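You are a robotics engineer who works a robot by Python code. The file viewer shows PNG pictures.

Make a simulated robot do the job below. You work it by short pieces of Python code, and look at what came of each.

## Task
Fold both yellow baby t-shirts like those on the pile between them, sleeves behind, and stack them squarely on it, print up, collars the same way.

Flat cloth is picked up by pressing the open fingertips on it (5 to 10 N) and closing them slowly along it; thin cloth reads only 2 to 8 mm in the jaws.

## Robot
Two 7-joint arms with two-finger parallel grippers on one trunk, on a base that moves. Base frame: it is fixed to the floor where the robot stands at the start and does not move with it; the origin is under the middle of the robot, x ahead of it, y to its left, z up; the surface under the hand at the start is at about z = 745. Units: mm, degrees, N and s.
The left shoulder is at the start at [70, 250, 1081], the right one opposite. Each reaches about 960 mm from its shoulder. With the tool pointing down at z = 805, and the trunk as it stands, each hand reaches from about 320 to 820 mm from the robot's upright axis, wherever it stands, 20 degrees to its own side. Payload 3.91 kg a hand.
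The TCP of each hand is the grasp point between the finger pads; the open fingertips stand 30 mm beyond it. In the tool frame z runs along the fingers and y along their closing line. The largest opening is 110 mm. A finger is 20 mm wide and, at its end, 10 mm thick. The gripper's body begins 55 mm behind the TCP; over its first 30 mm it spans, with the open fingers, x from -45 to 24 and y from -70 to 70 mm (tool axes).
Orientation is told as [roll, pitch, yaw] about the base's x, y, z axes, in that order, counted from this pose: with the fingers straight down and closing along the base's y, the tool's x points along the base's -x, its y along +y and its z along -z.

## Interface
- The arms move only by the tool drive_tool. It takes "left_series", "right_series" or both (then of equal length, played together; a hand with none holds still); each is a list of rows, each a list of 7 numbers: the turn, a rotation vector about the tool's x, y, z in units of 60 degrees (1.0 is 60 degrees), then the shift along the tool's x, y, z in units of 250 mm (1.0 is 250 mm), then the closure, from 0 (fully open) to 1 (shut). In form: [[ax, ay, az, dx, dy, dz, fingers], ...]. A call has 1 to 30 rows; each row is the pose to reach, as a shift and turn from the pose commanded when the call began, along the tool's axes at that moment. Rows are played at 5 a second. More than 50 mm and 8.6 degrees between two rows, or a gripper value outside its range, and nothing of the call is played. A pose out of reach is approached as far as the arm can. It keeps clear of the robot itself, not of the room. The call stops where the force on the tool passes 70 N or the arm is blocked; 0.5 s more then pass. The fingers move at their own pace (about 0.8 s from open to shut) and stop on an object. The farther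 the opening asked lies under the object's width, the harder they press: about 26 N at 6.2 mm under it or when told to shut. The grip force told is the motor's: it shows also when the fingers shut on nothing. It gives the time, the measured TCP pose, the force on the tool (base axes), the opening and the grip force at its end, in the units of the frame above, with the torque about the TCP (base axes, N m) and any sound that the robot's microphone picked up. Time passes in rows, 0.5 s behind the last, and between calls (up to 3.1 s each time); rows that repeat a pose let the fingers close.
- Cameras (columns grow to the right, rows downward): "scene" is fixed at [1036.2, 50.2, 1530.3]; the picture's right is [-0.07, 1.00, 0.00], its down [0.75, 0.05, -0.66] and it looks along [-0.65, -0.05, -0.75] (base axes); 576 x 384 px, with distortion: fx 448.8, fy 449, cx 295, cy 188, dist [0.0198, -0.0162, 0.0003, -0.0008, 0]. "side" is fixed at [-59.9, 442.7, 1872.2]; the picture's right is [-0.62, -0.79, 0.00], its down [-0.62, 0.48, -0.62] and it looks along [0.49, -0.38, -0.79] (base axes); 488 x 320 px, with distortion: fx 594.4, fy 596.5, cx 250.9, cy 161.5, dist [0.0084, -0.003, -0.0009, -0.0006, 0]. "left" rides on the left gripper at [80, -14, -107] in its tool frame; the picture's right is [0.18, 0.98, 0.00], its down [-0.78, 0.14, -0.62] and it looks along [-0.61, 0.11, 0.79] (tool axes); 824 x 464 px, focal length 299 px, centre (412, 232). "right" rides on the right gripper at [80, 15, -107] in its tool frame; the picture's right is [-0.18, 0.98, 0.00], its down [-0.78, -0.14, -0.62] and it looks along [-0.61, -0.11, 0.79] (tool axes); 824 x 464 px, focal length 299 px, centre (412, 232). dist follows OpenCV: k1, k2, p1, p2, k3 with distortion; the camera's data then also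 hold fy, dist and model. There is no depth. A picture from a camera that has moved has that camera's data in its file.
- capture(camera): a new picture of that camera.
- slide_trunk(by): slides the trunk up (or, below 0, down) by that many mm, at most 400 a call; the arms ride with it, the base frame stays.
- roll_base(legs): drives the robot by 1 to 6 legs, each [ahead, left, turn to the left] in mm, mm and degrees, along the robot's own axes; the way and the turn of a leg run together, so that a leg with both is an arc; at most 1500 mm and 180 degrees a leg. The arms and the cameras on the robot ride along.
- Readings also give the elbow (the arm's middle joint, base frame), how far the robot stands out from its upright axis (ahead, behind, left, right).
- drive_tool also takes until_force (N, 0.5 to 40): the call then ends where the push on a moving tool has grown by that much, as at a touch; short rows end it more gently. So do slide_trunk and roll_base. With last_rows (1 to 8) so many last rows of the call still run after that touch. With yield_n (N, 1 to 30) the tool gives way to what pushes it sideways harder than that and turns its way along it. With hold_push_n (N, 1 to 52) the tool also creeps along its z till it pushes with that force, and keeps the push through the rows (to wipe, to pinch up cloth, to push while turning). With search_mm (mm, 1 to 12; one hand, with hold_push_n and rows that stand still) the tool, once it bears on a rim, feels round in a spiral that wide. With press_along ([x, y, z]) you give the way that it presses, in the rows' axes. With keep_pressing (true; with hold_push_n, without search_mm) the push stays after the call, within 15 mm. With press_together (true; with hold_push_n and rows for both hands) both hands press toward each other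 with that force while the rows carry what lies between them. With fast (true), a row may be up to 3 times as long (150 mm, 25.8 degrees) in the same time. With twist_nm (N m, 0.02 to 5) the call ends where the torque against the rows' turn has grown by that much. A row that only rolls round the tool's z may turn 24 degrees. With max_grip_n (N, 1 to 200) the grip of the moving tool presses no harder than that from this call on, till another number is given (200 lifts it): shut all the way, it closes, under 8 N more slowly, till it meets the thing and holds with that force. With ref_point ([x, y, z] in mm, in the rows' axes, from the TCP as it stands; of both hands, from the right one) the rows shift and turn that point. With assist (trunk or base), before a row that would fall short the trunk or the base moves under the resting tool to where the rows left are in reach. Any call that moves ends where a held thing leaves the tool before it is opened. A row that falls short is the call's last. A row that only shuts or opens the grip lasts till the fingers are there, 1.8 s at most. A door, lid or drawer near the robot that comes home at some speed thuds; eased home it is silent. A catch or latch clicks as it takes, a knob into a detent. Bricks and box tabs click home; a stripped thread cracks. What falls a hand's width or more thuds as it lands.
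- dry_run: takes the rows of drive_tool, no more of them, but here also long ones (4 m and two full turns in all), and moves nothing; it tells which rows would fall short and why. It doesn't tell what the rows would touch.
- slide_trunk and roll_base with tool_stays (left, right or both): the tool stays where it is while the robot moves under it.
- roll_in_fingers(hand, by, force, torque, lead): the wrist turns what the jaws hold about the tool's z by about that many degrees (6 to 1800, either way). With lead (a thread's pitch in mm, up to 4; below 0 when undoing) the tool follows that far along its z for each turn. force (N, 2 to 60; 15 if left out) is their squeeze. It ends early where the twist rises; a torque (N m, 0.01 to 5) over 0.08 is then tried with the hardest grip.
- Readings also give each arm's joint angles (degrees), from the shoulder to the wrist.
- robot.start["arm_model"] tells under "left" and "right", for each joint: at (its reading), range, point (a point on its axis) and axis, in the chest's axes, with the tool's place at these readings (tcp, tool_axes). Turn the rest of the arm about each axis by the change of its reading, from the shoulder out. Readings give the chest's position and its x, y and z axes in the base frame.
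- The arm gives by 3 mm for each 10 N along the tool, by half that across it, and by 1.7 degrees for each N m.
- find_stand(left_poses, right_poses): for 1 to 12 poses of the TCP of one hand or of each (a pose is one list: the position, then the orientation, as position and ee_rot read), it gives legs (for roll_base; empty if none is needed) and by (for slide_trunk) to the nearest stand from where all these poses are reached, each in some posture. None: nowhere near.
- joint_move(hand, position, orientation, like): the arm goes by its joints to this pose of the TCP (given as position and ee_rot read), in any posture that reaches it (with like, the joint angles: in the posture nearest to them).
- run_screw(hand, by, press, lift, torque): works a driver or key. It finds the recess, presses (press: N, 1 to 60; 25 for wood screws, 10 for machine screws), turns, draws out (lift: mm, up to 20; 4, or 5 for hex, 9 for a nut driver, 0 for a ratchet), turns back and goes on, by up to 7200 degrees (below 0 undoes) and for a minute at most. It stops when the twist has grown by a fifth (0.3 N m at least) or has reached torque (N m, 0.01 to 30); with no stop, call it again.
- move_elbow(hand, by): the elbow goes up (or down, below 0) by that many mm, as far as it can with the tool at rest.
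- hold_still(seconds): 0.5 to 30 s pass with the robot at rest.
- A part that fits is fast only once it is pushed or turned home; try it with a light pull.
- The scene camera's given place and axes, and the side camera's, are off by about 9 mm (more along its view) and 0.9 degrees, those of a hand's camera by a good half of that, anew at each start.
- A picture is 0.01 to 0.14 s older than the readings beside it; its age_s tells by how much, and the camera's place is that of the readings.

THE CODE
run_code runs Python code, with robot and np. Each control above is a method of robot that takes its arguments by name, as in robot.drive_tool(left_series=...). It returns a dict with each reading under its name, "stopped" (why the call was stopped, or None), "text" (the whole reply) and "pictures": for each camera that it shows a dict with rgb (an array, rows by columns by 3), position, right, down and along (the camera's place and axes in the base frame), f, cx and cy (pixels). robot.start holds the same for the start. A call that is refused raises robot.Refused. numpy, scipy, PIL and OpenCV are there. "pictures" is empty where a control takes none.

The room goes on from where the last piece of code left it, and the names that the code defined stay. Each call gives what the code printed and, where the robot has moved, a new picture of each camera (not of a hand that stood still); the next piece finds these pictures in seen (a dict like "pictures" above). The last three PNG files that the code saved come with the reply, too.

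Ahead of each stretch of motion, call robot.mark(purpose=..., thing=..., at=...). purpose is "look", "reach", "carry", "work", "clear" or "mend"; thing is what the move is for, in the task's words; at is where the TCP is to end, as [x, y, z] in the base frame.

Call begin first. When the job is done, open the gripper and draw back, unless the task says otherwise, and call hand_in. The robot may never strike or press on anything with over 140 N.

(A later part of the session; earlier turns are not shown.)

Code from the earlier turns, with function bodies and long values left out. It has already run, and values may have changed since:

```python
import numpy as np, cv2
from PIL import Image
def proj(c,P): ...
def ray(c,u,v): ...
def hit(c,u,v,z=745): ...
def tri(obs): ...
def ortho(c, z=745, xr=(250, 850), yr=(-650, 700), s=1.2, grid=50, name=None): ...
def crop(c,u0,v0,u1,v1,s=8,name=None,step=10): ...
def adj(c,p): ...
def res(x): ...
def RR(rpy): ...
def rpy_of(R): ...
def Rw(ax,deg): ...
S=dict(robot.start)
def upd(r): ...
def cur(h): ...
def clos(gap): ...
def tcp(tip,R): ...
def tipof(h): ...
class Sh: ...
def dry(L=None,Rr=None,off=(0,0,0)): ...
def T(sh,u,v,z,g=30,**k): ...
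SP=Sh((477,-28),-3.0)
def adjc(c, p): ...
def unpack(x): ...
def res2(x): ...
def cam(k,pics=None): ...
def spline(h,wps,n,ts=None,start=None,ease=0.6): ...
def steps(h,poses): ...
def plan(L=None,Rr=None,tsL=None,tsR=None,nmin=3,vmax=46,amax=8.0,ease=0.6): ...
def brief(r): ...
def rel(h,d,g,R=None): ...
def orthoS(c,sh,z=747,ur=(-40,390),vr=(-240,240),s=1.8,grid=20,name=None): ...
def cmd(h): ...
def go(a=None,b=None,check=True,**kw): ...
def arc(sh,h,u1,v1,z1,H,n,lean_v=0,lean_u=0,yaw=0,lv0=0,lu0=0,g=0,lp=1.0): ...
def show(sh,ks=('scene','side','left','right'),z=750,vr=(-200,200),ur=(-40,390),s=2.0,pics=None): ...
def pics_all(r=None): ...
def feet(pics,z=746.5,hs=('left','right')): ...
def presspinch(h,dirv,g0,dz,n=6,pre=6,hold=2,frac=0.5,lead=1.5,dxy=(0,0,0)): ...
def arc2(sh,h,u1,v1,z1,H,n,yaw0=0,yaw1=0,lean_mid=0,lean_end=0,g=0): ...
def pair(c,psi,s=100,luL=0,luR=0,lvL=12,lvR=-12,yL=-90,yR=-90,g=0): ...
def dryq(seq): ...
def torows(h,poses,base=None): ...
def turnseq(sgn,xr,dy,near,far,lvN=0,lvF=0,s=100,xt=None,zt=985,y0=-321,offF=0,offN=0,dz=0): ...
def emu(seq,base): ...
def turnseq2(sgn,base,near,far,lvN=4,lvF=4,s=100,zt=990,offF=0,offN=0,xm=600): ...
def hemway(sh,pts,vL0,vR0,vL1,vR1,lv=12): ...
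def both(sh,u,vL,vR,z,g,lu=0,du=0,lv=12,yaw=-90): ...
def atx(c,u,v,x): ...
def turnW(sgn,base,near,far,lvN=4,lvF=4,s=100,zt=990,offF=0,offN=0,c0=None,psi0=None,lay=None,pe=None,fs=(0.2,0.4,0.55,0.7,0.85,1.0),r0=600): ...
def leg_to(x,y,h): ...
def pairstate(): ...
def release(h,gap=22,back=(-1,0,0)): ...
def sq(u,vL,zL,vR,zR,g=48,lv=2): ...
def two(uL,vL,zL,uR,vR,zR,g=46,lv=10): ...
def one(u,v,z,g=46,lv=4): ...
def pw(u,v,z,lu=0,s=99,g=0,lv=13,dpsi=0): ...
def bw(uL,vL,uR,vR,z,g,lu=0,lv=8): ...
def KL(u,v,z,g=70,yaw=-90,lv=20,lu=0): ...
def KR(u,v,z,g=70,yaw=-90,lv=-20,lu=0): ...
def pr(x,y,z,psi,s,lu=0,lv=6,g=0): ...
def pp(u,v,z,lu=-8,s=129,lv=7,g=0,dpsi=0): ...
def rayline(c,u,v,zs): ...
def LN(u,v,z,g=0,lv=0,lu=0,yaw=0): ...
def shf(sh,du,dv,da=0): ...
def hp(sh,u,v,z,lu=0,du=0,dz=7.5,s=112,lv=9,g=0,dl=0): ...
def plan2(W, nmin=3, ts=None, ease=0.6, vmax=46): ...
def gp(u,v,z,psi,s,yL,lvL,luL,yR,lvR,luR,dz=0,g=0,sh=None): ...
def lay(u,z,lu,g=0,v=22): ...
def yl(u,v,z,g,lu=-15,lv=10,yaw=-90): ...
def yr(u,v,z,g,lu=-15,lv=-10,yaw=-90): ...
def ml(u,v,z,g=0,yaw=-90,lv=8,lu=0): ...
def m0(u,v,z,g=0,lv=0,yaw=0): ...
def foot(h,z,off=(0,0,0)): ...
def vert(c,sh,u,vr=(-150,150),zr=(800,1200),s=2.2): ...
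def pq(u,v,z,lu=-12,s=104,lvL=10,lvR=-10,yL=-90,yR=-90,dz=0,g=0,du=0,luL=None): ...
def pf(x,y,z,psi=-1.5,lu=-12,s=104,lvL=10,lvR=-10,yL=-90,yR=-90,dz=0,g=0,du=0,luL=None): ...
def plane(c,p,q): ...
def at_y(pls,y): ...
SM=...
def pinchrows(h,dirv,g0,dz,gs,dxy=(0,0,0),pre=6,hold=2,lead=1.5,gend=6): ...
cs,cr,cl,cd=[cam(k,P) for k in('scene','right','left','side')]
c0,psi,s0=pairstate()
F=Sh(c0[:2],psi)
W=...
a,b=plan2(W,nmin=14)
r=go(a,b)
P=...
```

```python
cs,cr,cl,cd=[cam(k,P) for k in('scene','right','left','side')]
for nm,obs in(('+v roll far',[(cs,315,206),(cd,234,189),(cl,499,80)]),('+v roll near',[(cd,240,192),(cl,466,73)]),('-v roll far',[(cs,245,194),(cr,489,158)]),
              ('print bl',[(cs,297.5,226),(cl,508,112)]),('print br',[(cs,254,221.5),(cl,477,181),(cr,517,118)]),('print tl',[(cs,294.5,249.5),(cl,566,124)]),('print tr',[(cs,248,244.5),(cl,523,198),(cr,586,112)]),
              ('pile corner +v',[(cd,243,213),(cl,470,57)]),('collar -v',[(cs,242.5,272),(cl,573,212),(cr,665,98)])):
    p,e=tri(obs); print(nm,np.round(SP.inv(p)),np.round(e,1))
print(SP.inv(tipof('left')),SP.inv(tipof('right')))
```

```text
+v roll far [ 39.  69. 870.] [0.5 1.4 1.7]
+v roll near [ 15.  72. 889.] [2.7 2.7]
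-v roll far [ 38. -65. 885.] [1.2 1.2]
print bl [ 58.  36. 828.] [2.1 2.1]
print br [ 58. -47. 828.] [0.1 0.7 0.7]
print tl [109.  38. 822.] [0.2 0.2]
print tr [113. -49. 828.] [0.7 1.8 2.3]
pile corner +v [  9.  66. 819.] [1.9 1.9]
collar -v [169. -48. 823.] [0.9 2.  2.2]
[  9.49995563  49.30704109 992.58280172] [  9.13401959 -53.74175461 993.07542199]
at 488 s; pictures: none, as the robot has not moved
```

```python
S['left_finger_gap']=S['right_finger_gap']=0
kw=dict(s=103,lvL=11,lvR=-11)
W=[pq(u,-5,z,lu=l,**kw) for u,z,l in((-13,968,17),(10,957,20),(50,941,24),(90,911,27),(118,879,28),(131,853,28))]
a,b=plan2(W,nmin=16,ts=[0.2,0.33,0.5,0.68,0.85,1],ease=0.4)
robot.mark(purpose="carry",thing="left yellow baby t-shirt, folded, lay it on the pile",at=[float(x) for x in W[-1][0][0]])
r=go(a,b)
if r:
    P=pics_all(r)
    Image.fromarray(np.hstack([crop(P['scene'],215,150,345,310,s=5,step=10),crop(P['side'],180,90,320,250,s=5,step=10)])).save('a.png')
    Image.fromarray(np.hstack([orthoS(cam(k,P),SP,z=850,ur=(-60,240),vr=(-120,120),s=2.2) for k in('side','left','right')])).save('b.png')
```

```text
rows 16 spacing 103 103
t 492.0 stopped None
left tip [610.3  10.1 851.2] rot [-28.4, -9.6, -88.1] F [-0.1, -0.6, -0.2] M [0.01, 0.03, -0.01] gap 6.8 gf 19.5 j [82.3, -12.9, -79.4, 42.7, 104.7, -100.4, -32.8]
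right tip [605.8 -91.  852.6] rot [-28.5, 10.0, -98.3] F [0.0, 0.4, 0.6] M [0.0, -0.08, -0.03] gap 6.9 gf 15.0 j [83.4, 46.6, -84.6, 81.4, -68.1, 103.9, -46.3]
left joints allow a turn about the tool's z of: [130.0, -210.0]
right joints allow a turn about the tool's z of: [240.0, -120.0]
at 493 s; pictures: scene, right, left, side, a.png, b.png
```

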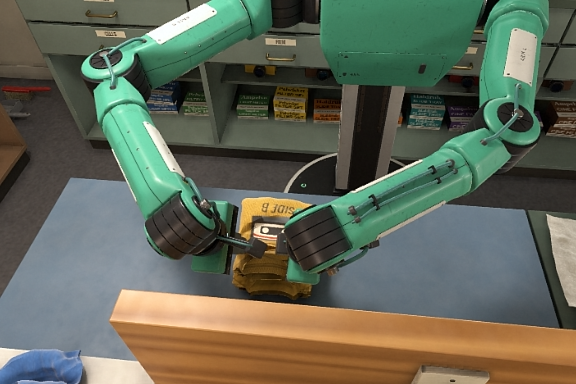

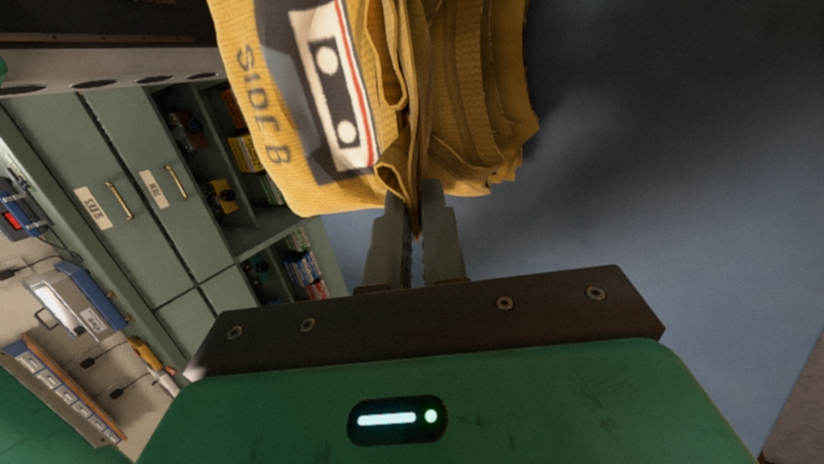

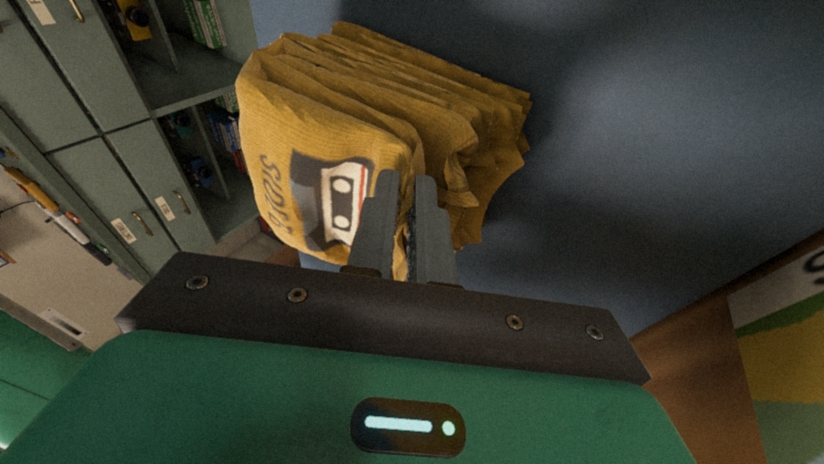

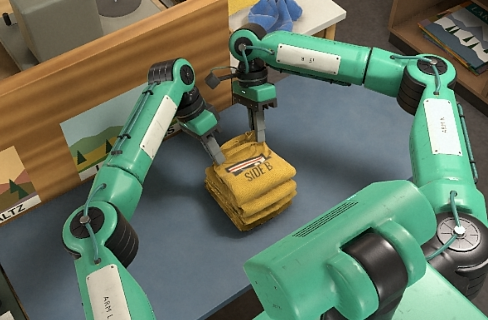

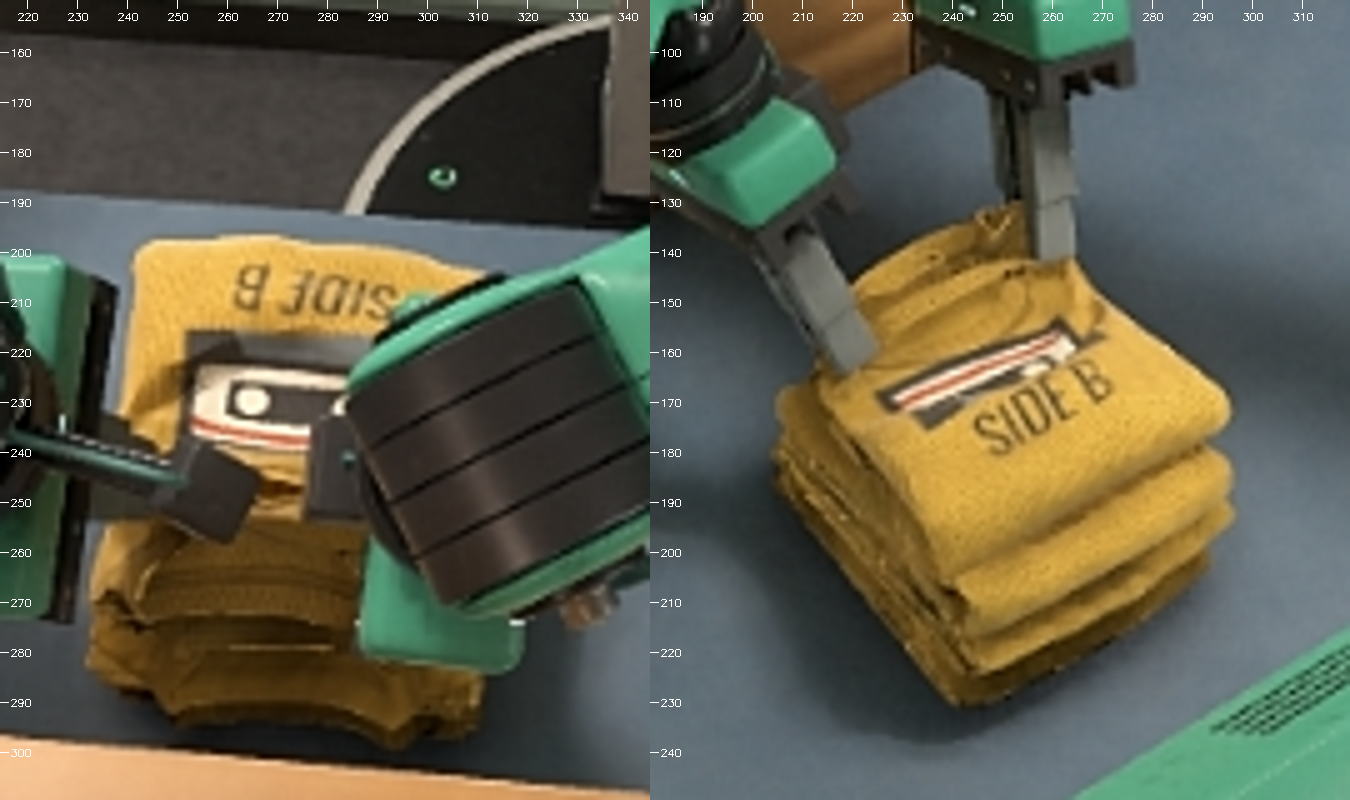

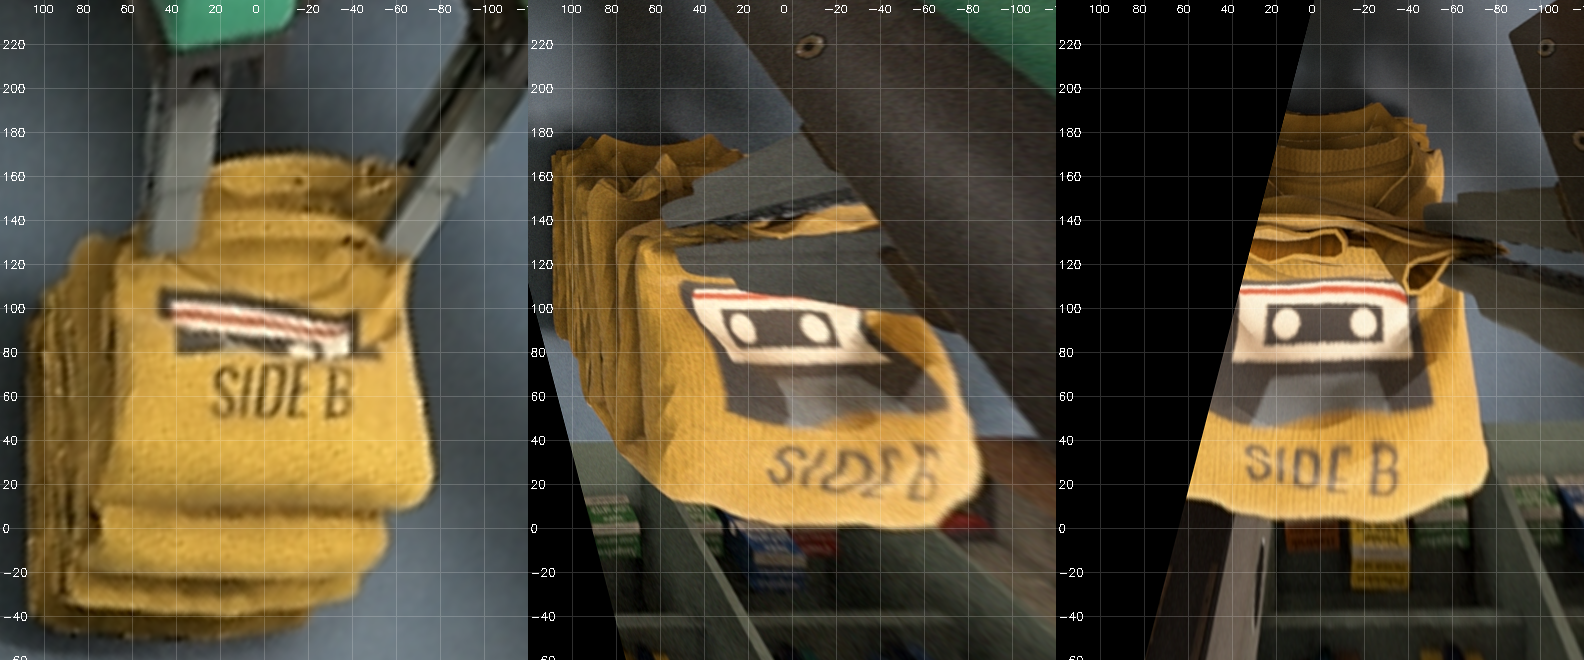

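```python
S['left_finger_gap']=S['right_finger_gap']=0
kw=dict(lvL=11.5,lvR=-11.5)
W=[pq(135,-3.5,849,lu=28,s=104,**kw),pq(135.5,-3.5,849,lu=27,s=104,g=19,**kw)]
a,b=plan2(W,nmin=5,ts=[0.45,1],ease=0)
robot.mark(purpose="clear",thing="left yellow baby t-shirt, let go on the pile",at=[float(x) for x in W[-1][0][0]])
r=go(a,b)
if r and not r['stopped'] and S['left_finger_gap']>12 and S['right_finger_gap']>12:
    W=[pq(152,-3.5,849,lu=21,s=102,g=19,**kw),pq(170,-3.5,848,lu=14,s=100,g=19,lvL=12.5,lvR=-12.5),pq(188,-3.5,850,lu=9,s=100,g=19,lvL=12.5,lvR=-12.5),pq(200,-3.5,880,lu=6,s=108,g=24,lvL=12,lvR=-12),pq(185,-3.5,950,lu=2,s=150,g=36,lvL=10,lvR=-10)]
    a,b=plan2(W,nmin=14,ts=[0.18,0.37,0.56,0.74,1],ease=0.2)
    robot.mark(purpose="clear",thing="left yellow baby t-shirt, brush the collar flat and draw back",at=[float(x) for x in W[-1][0][0]])
    r=go(a,b)
    if r:
        P=pics_all(r)
        Image.fromarray(np.hstack([crop(P['scene'],215,150,345,310,s=5,step=10),crop(P['side'],180,90,320,250,s=5,step=10)])).save('a.png')
        Image.fromarray(np.hstack([orthoS(cam(k,P),SP,z=855,ur=(-60,240),vr=(-120,120),s=2.2) for k in('side','left','right')])).save('b.png')
```

```text
rows 5 spacing 103 104
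t 495.1 stopped None
left tip [614.6  13.9 849.5] rot [-27.7, -10.1, -87.7] F [0.3, -0.1, -0.4] M [0.0, 0.06, -0.01] gap 19.2 gf 0.2 j [82.1, -12.0, -79.2, 43.6, 104.2, -99.5, -32.7]
right tip [609.3 -91.3 848.8] rot [-27.8, 10.2, -98.1] F [0.0, 0.0, 0.3] M [-0.01, -0.01, -0.01] gap 19.1 gf 0.0 j [83.1, 46.4, -84.5, 81.0, -68.7, 103.3, -46.9]
left joints allow a turn about the tool's z of: [130.0, -210.0]
right joints allow a turn about the tool's z of: [240.0, -120.0]
rows 14 spacing 100 150
t 499.2 stopped None
left tip [665.4  34.2 950.6] rot [-2.1, -10.4, -92.5] F [0.1, 0.2, -0.5] M [-0.03, 0.01, 0.0] gap 36.1 gf 0.0 j [94.0, -4.5, -81.2, 59.2, 95.7, -90.9, -28.3]
right tip [ 656.2 -115.1  951. ] rot [-2.0, 10.1, -93.7] F [0.2, -0.2, 0.1] M [0.02, 0.02, 0.01] gap 36.1 gf 0.1 j [93.2, 52.1, -81.2, 89.5, -79.5, 95.9, -47.4]
left joints allow a turn about the tool's z of: [140.0, -200.0]
right joints allow a turn about the tool's z of: [220.0, -120.0]
at 499 s; pictures: scene, right, left, side, a.png, b.png
```

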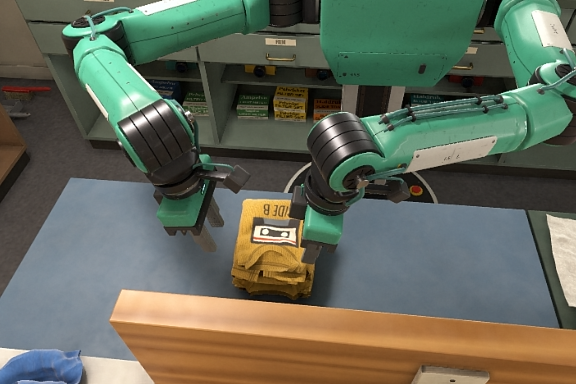

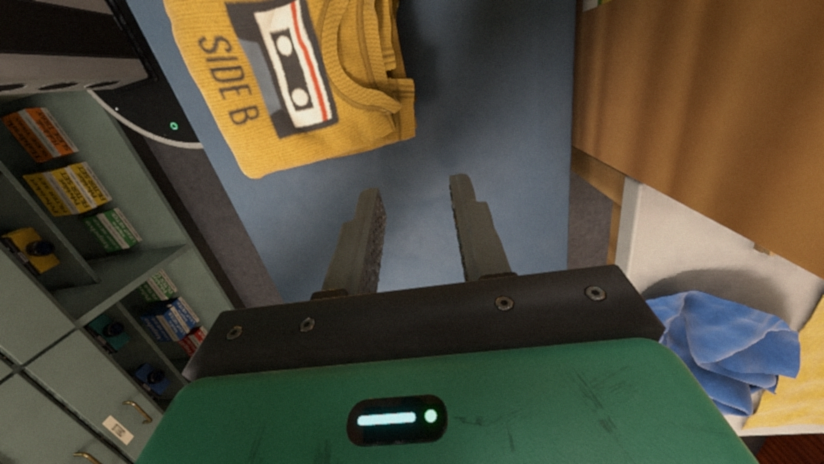

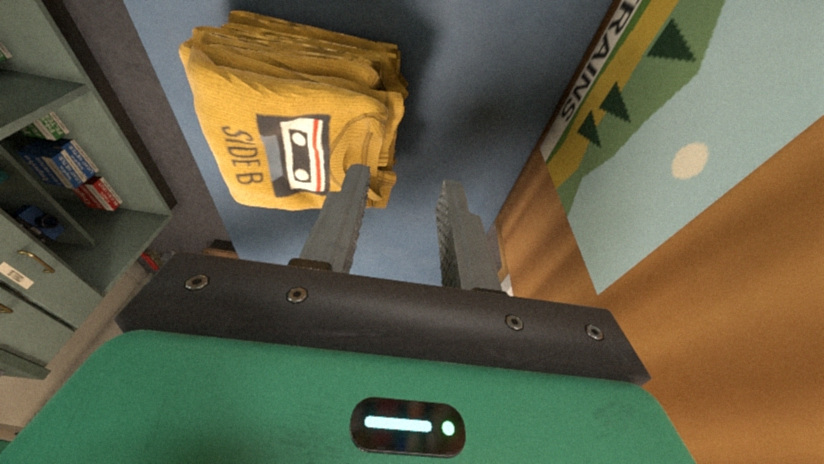

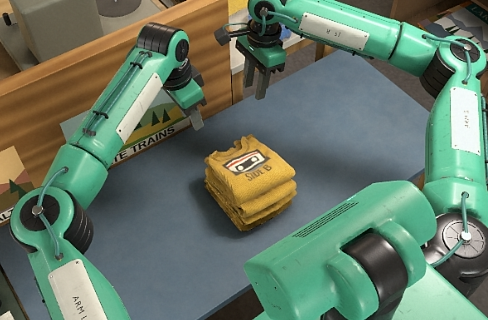

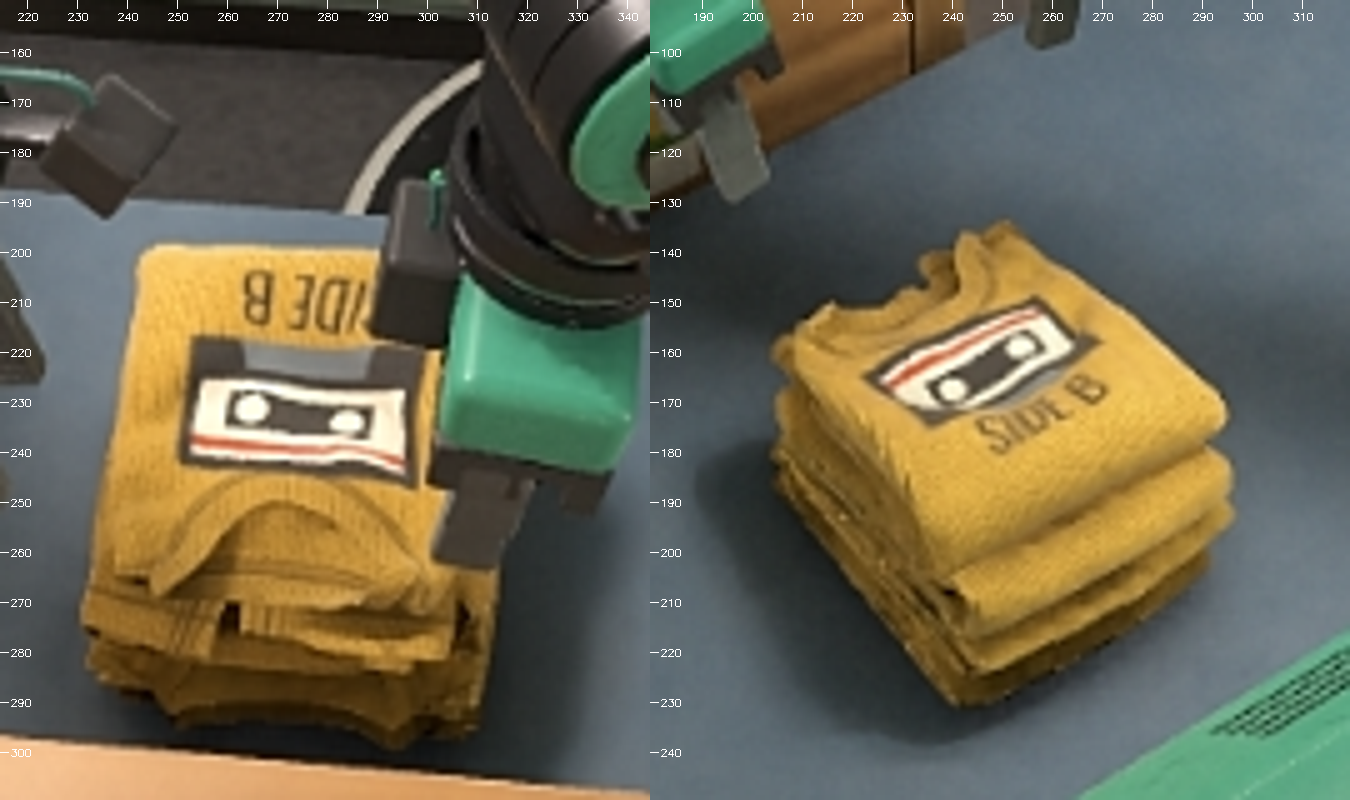

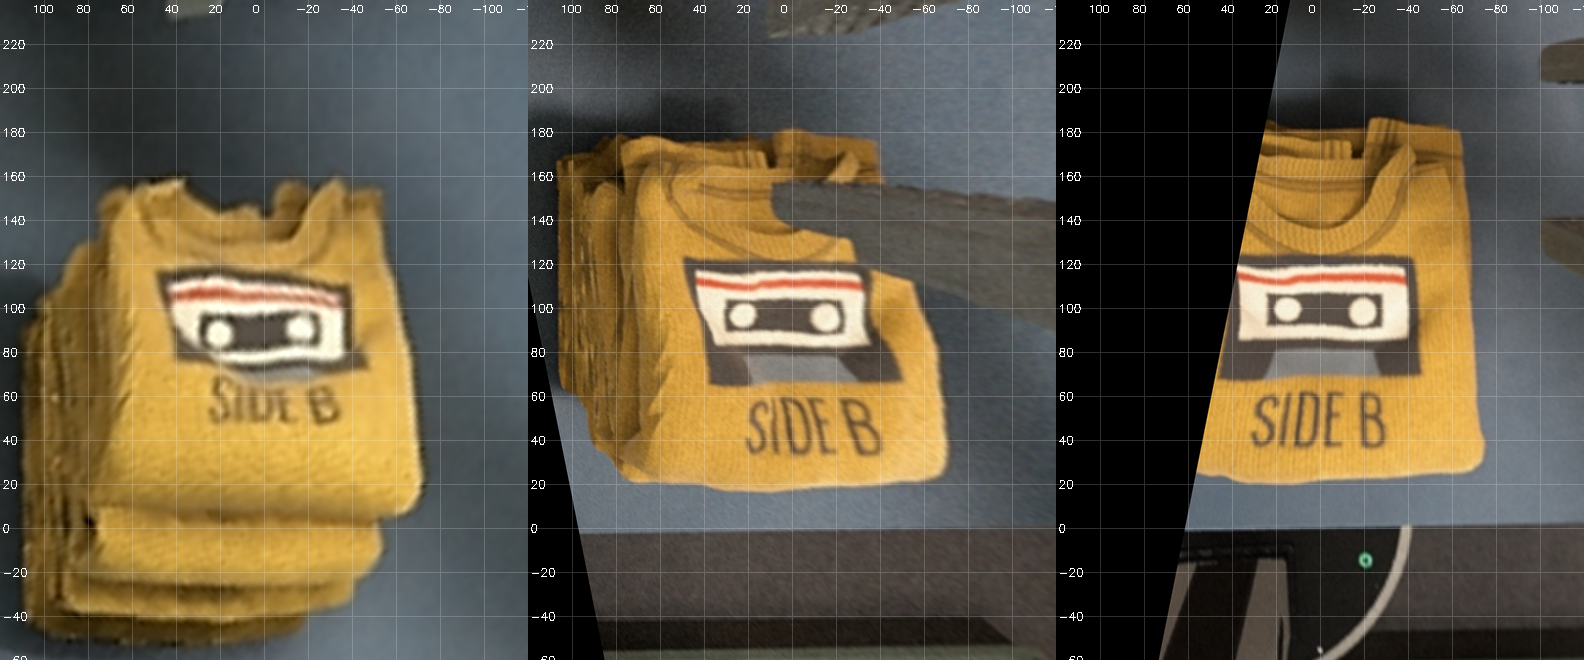

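```python
crop(P['left'],165,0,425,225,s=5,step=10,name='a.png'); crop(P['right'],155,0,435,195,s=5,step=10,name='b.png'); crop(P['scene'],222,190,325,305,s=9,step=10,name='c.png');
```

```text
at 499 s; pictures: a.png, b.png, c.png
```

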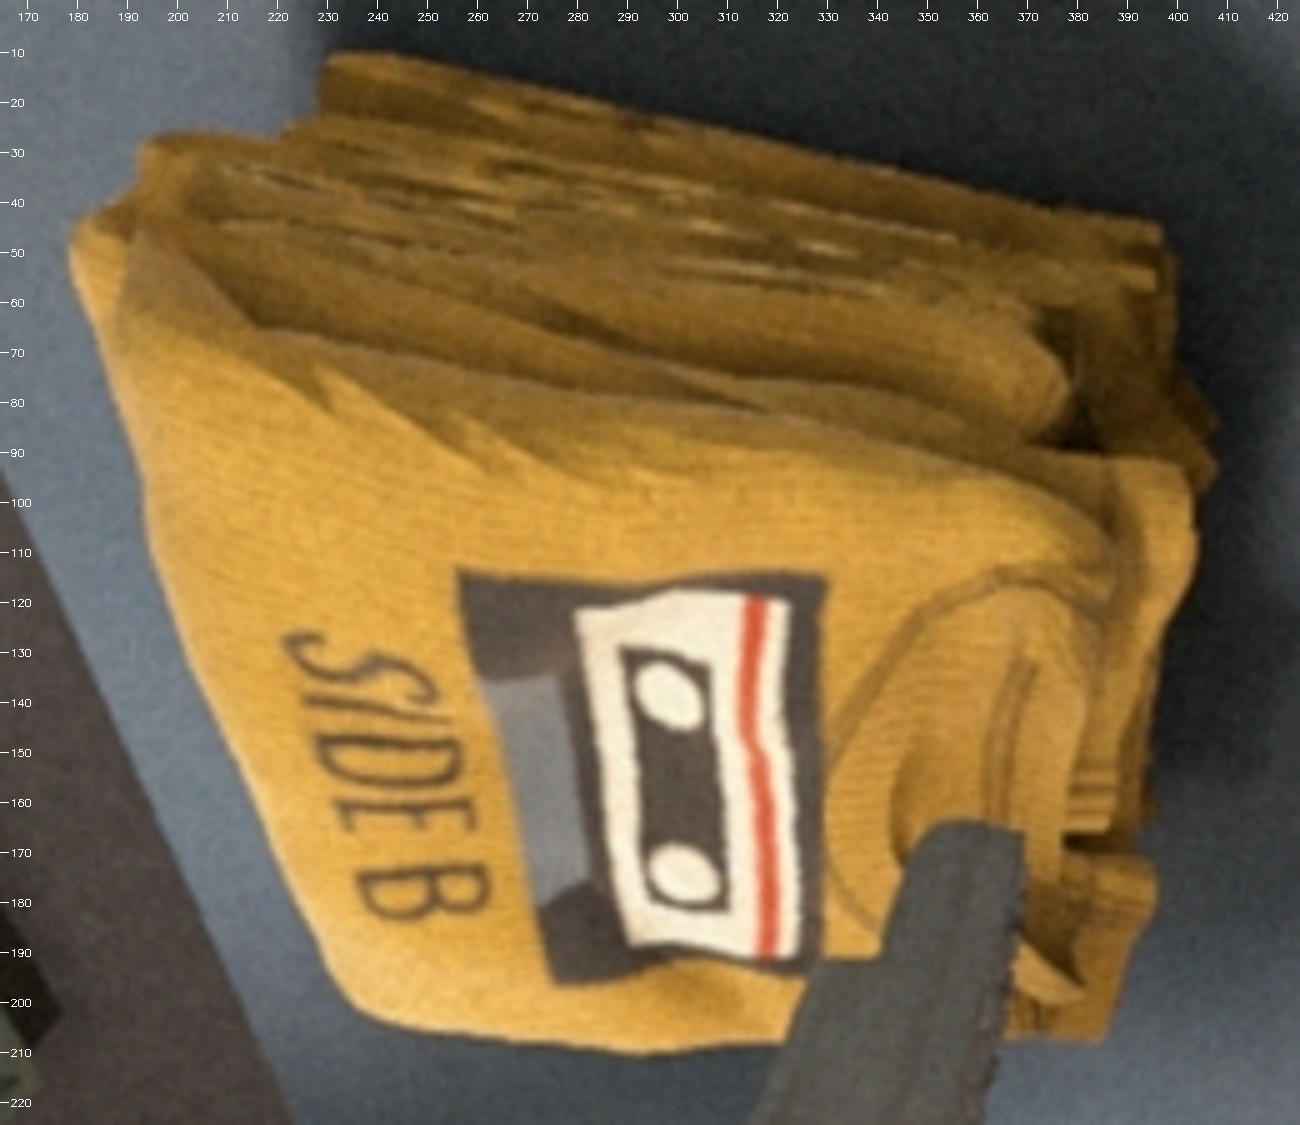

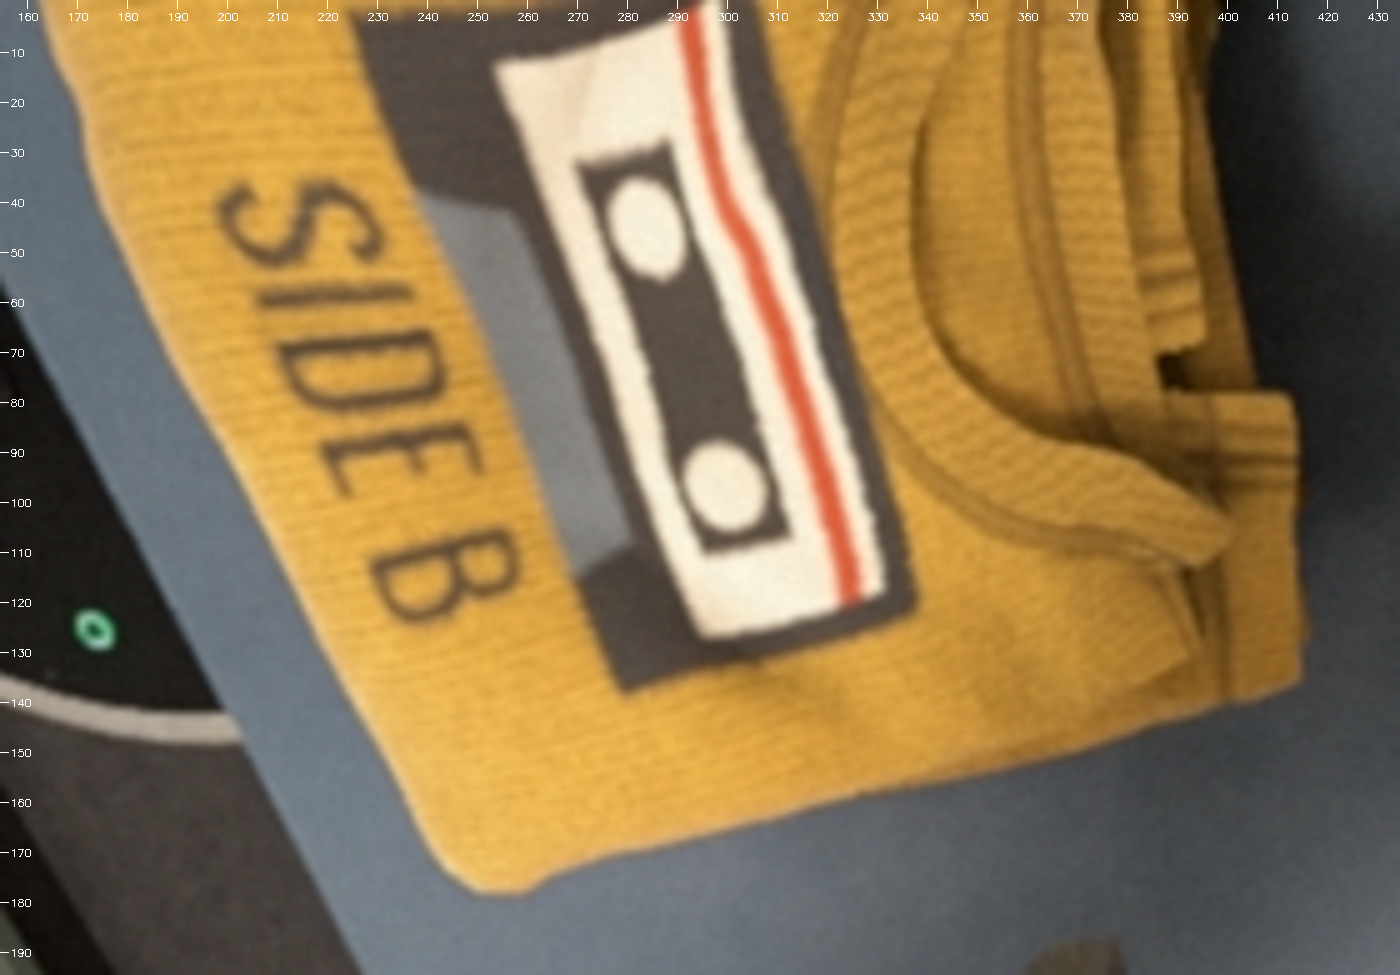

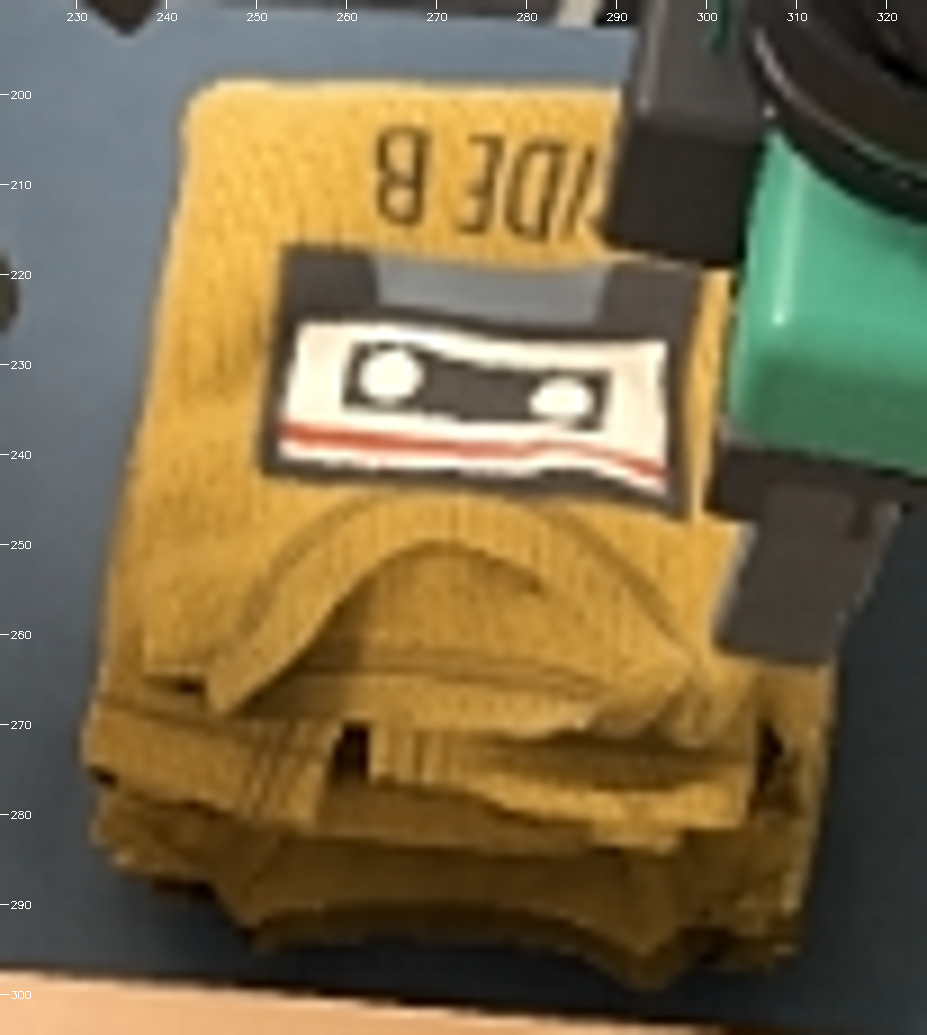

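```python
cs,cr,cl,cd=[cam(k,P) for k in('scene','right','left','side')]
for nm,obs in(('print bl',[(cs,299,219),(cl,256,113.5),(cr,225,2)]),('print br',[(cs,252.5,216.5),(cl,275,196),(cr,279,138)]),('print tl',[(cs,298,247),(cl,330,115)]),('print tr',[(cs,250.5,242),(cr,338,121)]),
              ('collar -v',[(cs,245,268.5),(cl,381,199),(cr,401,105)]),('shoulder -v',[(cs,238,264),(cr,394,130)]),('hem -v',[(cs,231,274.5),(cl,385,207),(cr,414,136)]),('hem -v flap seam',[(cs,257,281),(cl,395,173),(cr,412,79)]),
              ('hem +v',[(cs,304,280),(cl,402,94)]),('roll -v',[(cs,243.5,201),(cl,238,202),(cr,249,178),(cd,294,173)]),('roll +v',[(cl,181,46),(cd,236,203)]),
              ('bottom roll +v',[(cl,231,11),(cd,240,230)]),('bottom collar +v',[(cs,293.5,299),(cl,407,85)]),('bottom shoulder +v',[(cs,309,296),(cl,396,45)]),('2nd roll +v',[(cl,195,28),(cd,243,214)])):
    p,e=tri(obs); print(nm,np.round(SP.inv(p)),np.round(e,1))
```

```text
print bl [ 72.  44. 865.] [2.1 1.  2.2]
print br [ 70. -45. 859.] [0.8 1.2 1.9]
print tl [122.  47. 851.] [0.4 0.4]
print tr [121. -41. 851.] [0.7 0.7]
collar -v [171. -41. 841.] [1.3 1.1 1.7]
shoulder -v [163. -57. 841.] [1. 1.]
hem -v [176. -68. 823.] [0.7 0.7 1.3]
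hem -v flap seam [181. -22. 818.] [1.9 1.4 3. ]
hem +v [174.  64. 827.] [0.8 0.8]
roll -v [ 20. -75. 843.] [1.5 4.4 0.9 3.7]
roll +v [ 21.  76. 850.] [1.1 1.1]
bottom roll +v [ 10.  74. 757.] [1.2 1.2]
bottom collar +v [176.  44. 757.] [0.4 0.4]
bottom shoulder +v [159.  72. 741.] [0.1 0.1]
2nd roll +v [  9.  70. 813.] [3.2 3.2]
at 499 s; pictures: none, as the robot has not moved
```

```python
WL=[T(SP,95,265,1000,g=80,yaw=-90,lean_v=4,lean_u=0)]; WR=[T(SP,95,-230,1000,g=80,yaw=-90,lean_v=-4,lean_u=0)]
a,b=plan(WL,WR,nmin=8)
robot.mark(purpose="clear",thing="finished pile of yellow baby t-shirts",at=[float(x) for x in WL[-1][0]])
r=go(a,b)
if r:
    P=pics_all(r)
    Image.fromarray(np.hstack([crop(P['scene'],215,175,335,310,s=7,step=0),crop(P['side'],185,115,320,250,s=7,step=0)])).save('a.png')
    st=robot.start['pictures']
    Image.fromarray(np.vstack([np.hstack([st['scene']['rgb'],P['scene']['rgb']]),np.pad(np.hstack([st['side']['rgb'],P['side']['rgb']]),((0,0),(0,176),(0,0)))])).resize((1728,1056),Image.BICUBIC).save('b.png')
```

```text
t 501.9 stopped None
left tip [586.3 231.5 999.2] rot [0.0, -4.0, -93.1] F [0.0, 0.0, -0.6] M [0.0, 0.01, 0.0] gap 80.1 gf 0.1 j [97.1, 23.7, -78.4, 96.3, 99.4, -99.7, -18.7]
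right tip [ 560.1 -262.5 1000.4] rot [0.3, 3.8, -93.0] F [0.1, -0.3, 0.2] M [0.03, 0.03, 0.0] gap 80.2 gf 0.1 j [97.7, 71.9, -78.2, 99.8, -81.2, 105.9, -56.9]
left joints allow a turn about the tool's z of: [150.0, -190.0]
right joints allow a turn about the tool's z of: [230.0, -110.0]
at 502 s; pictures: scene, right, left, side, a.png, b.png
```

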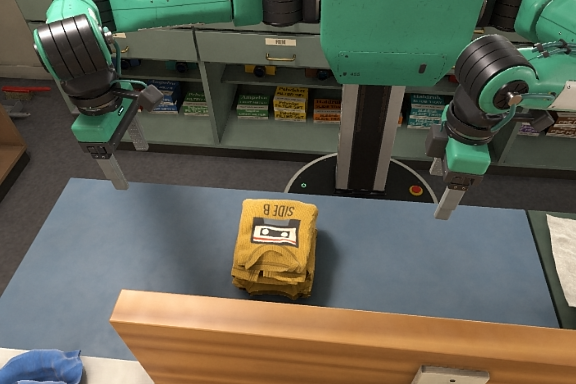

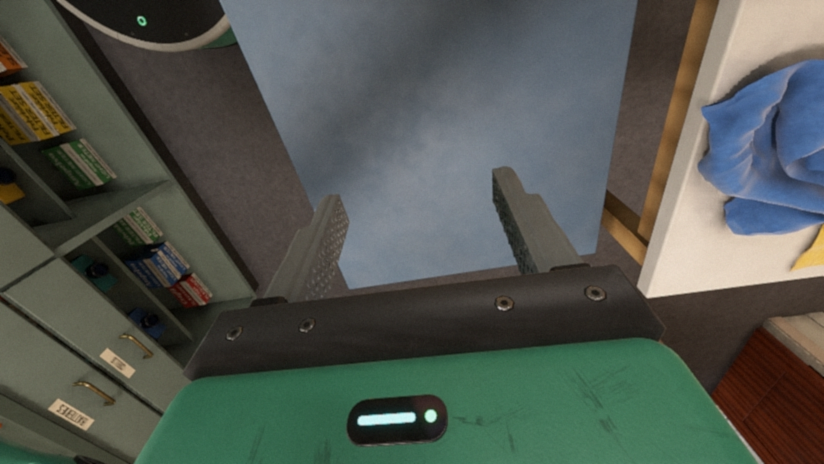

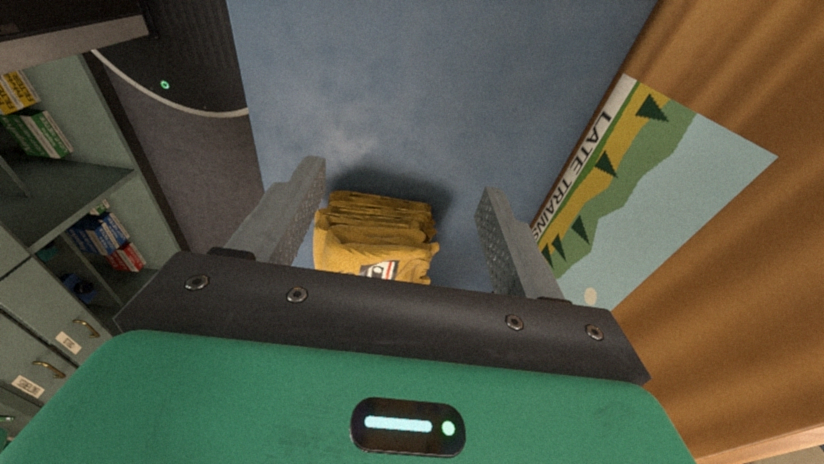

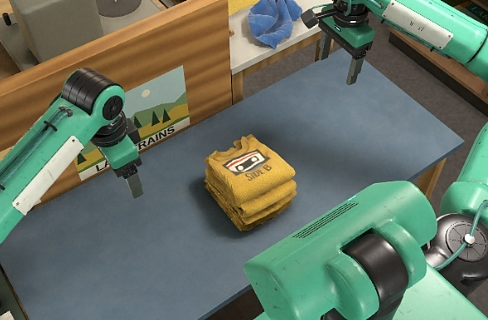

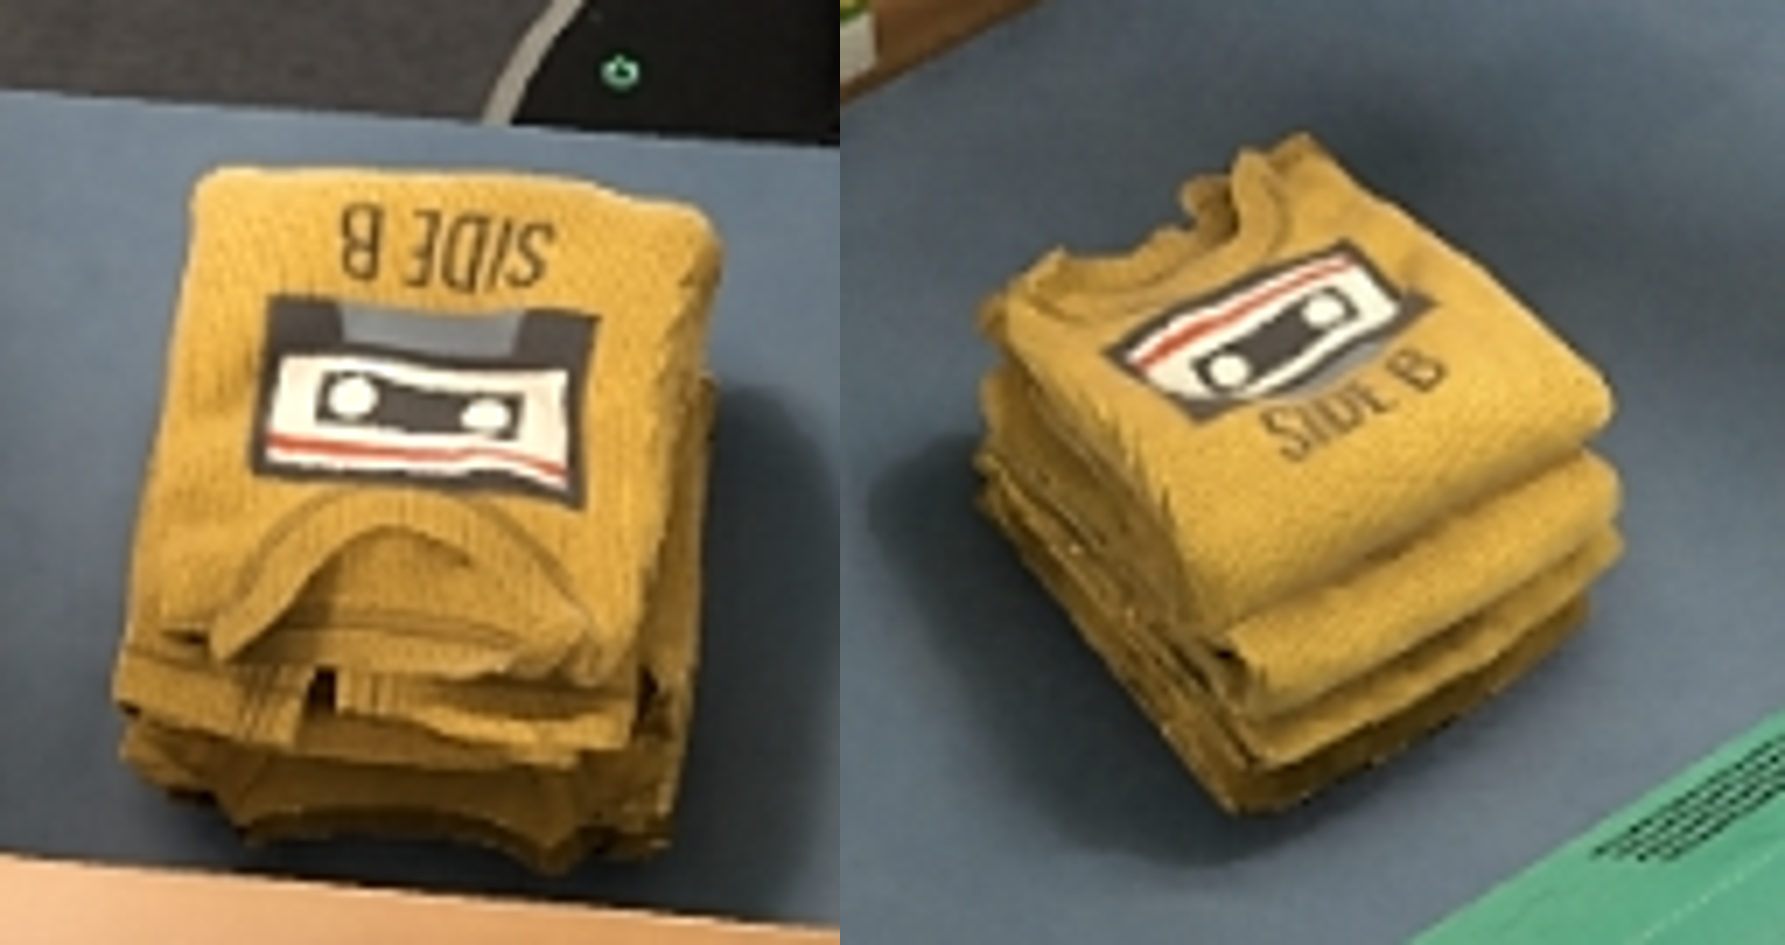

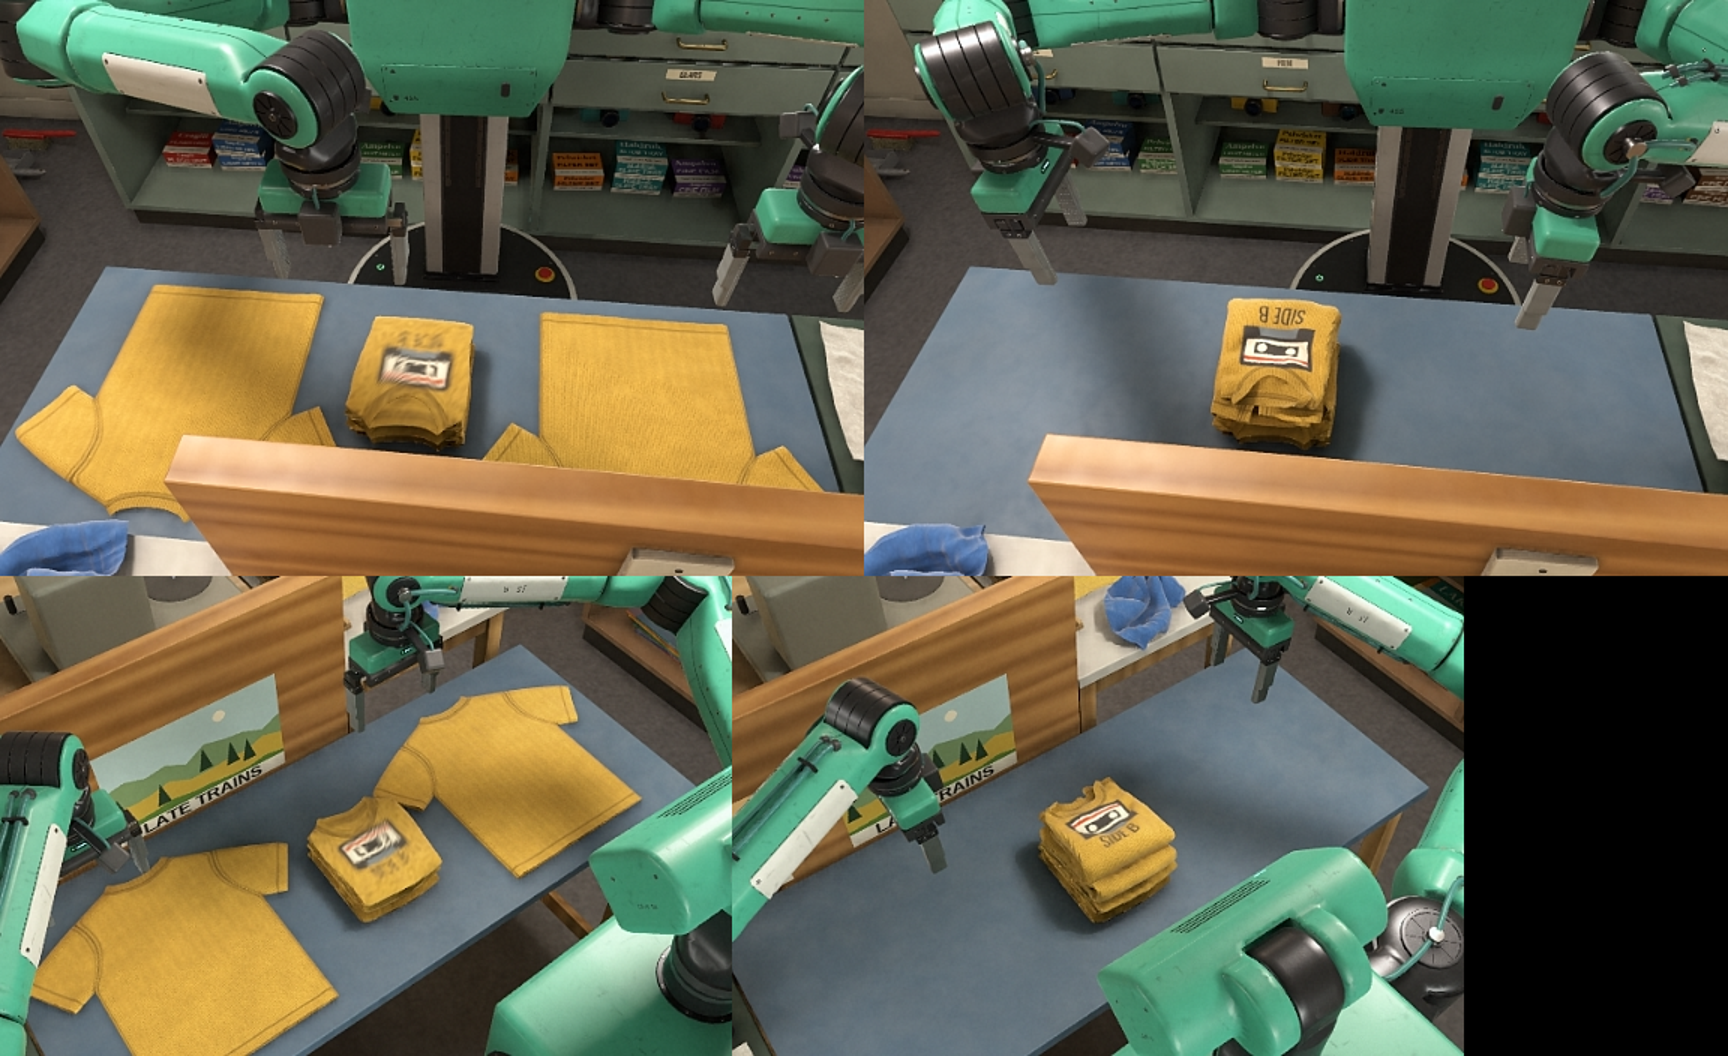

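Request:
hand_in()

```text
Handed in.
```

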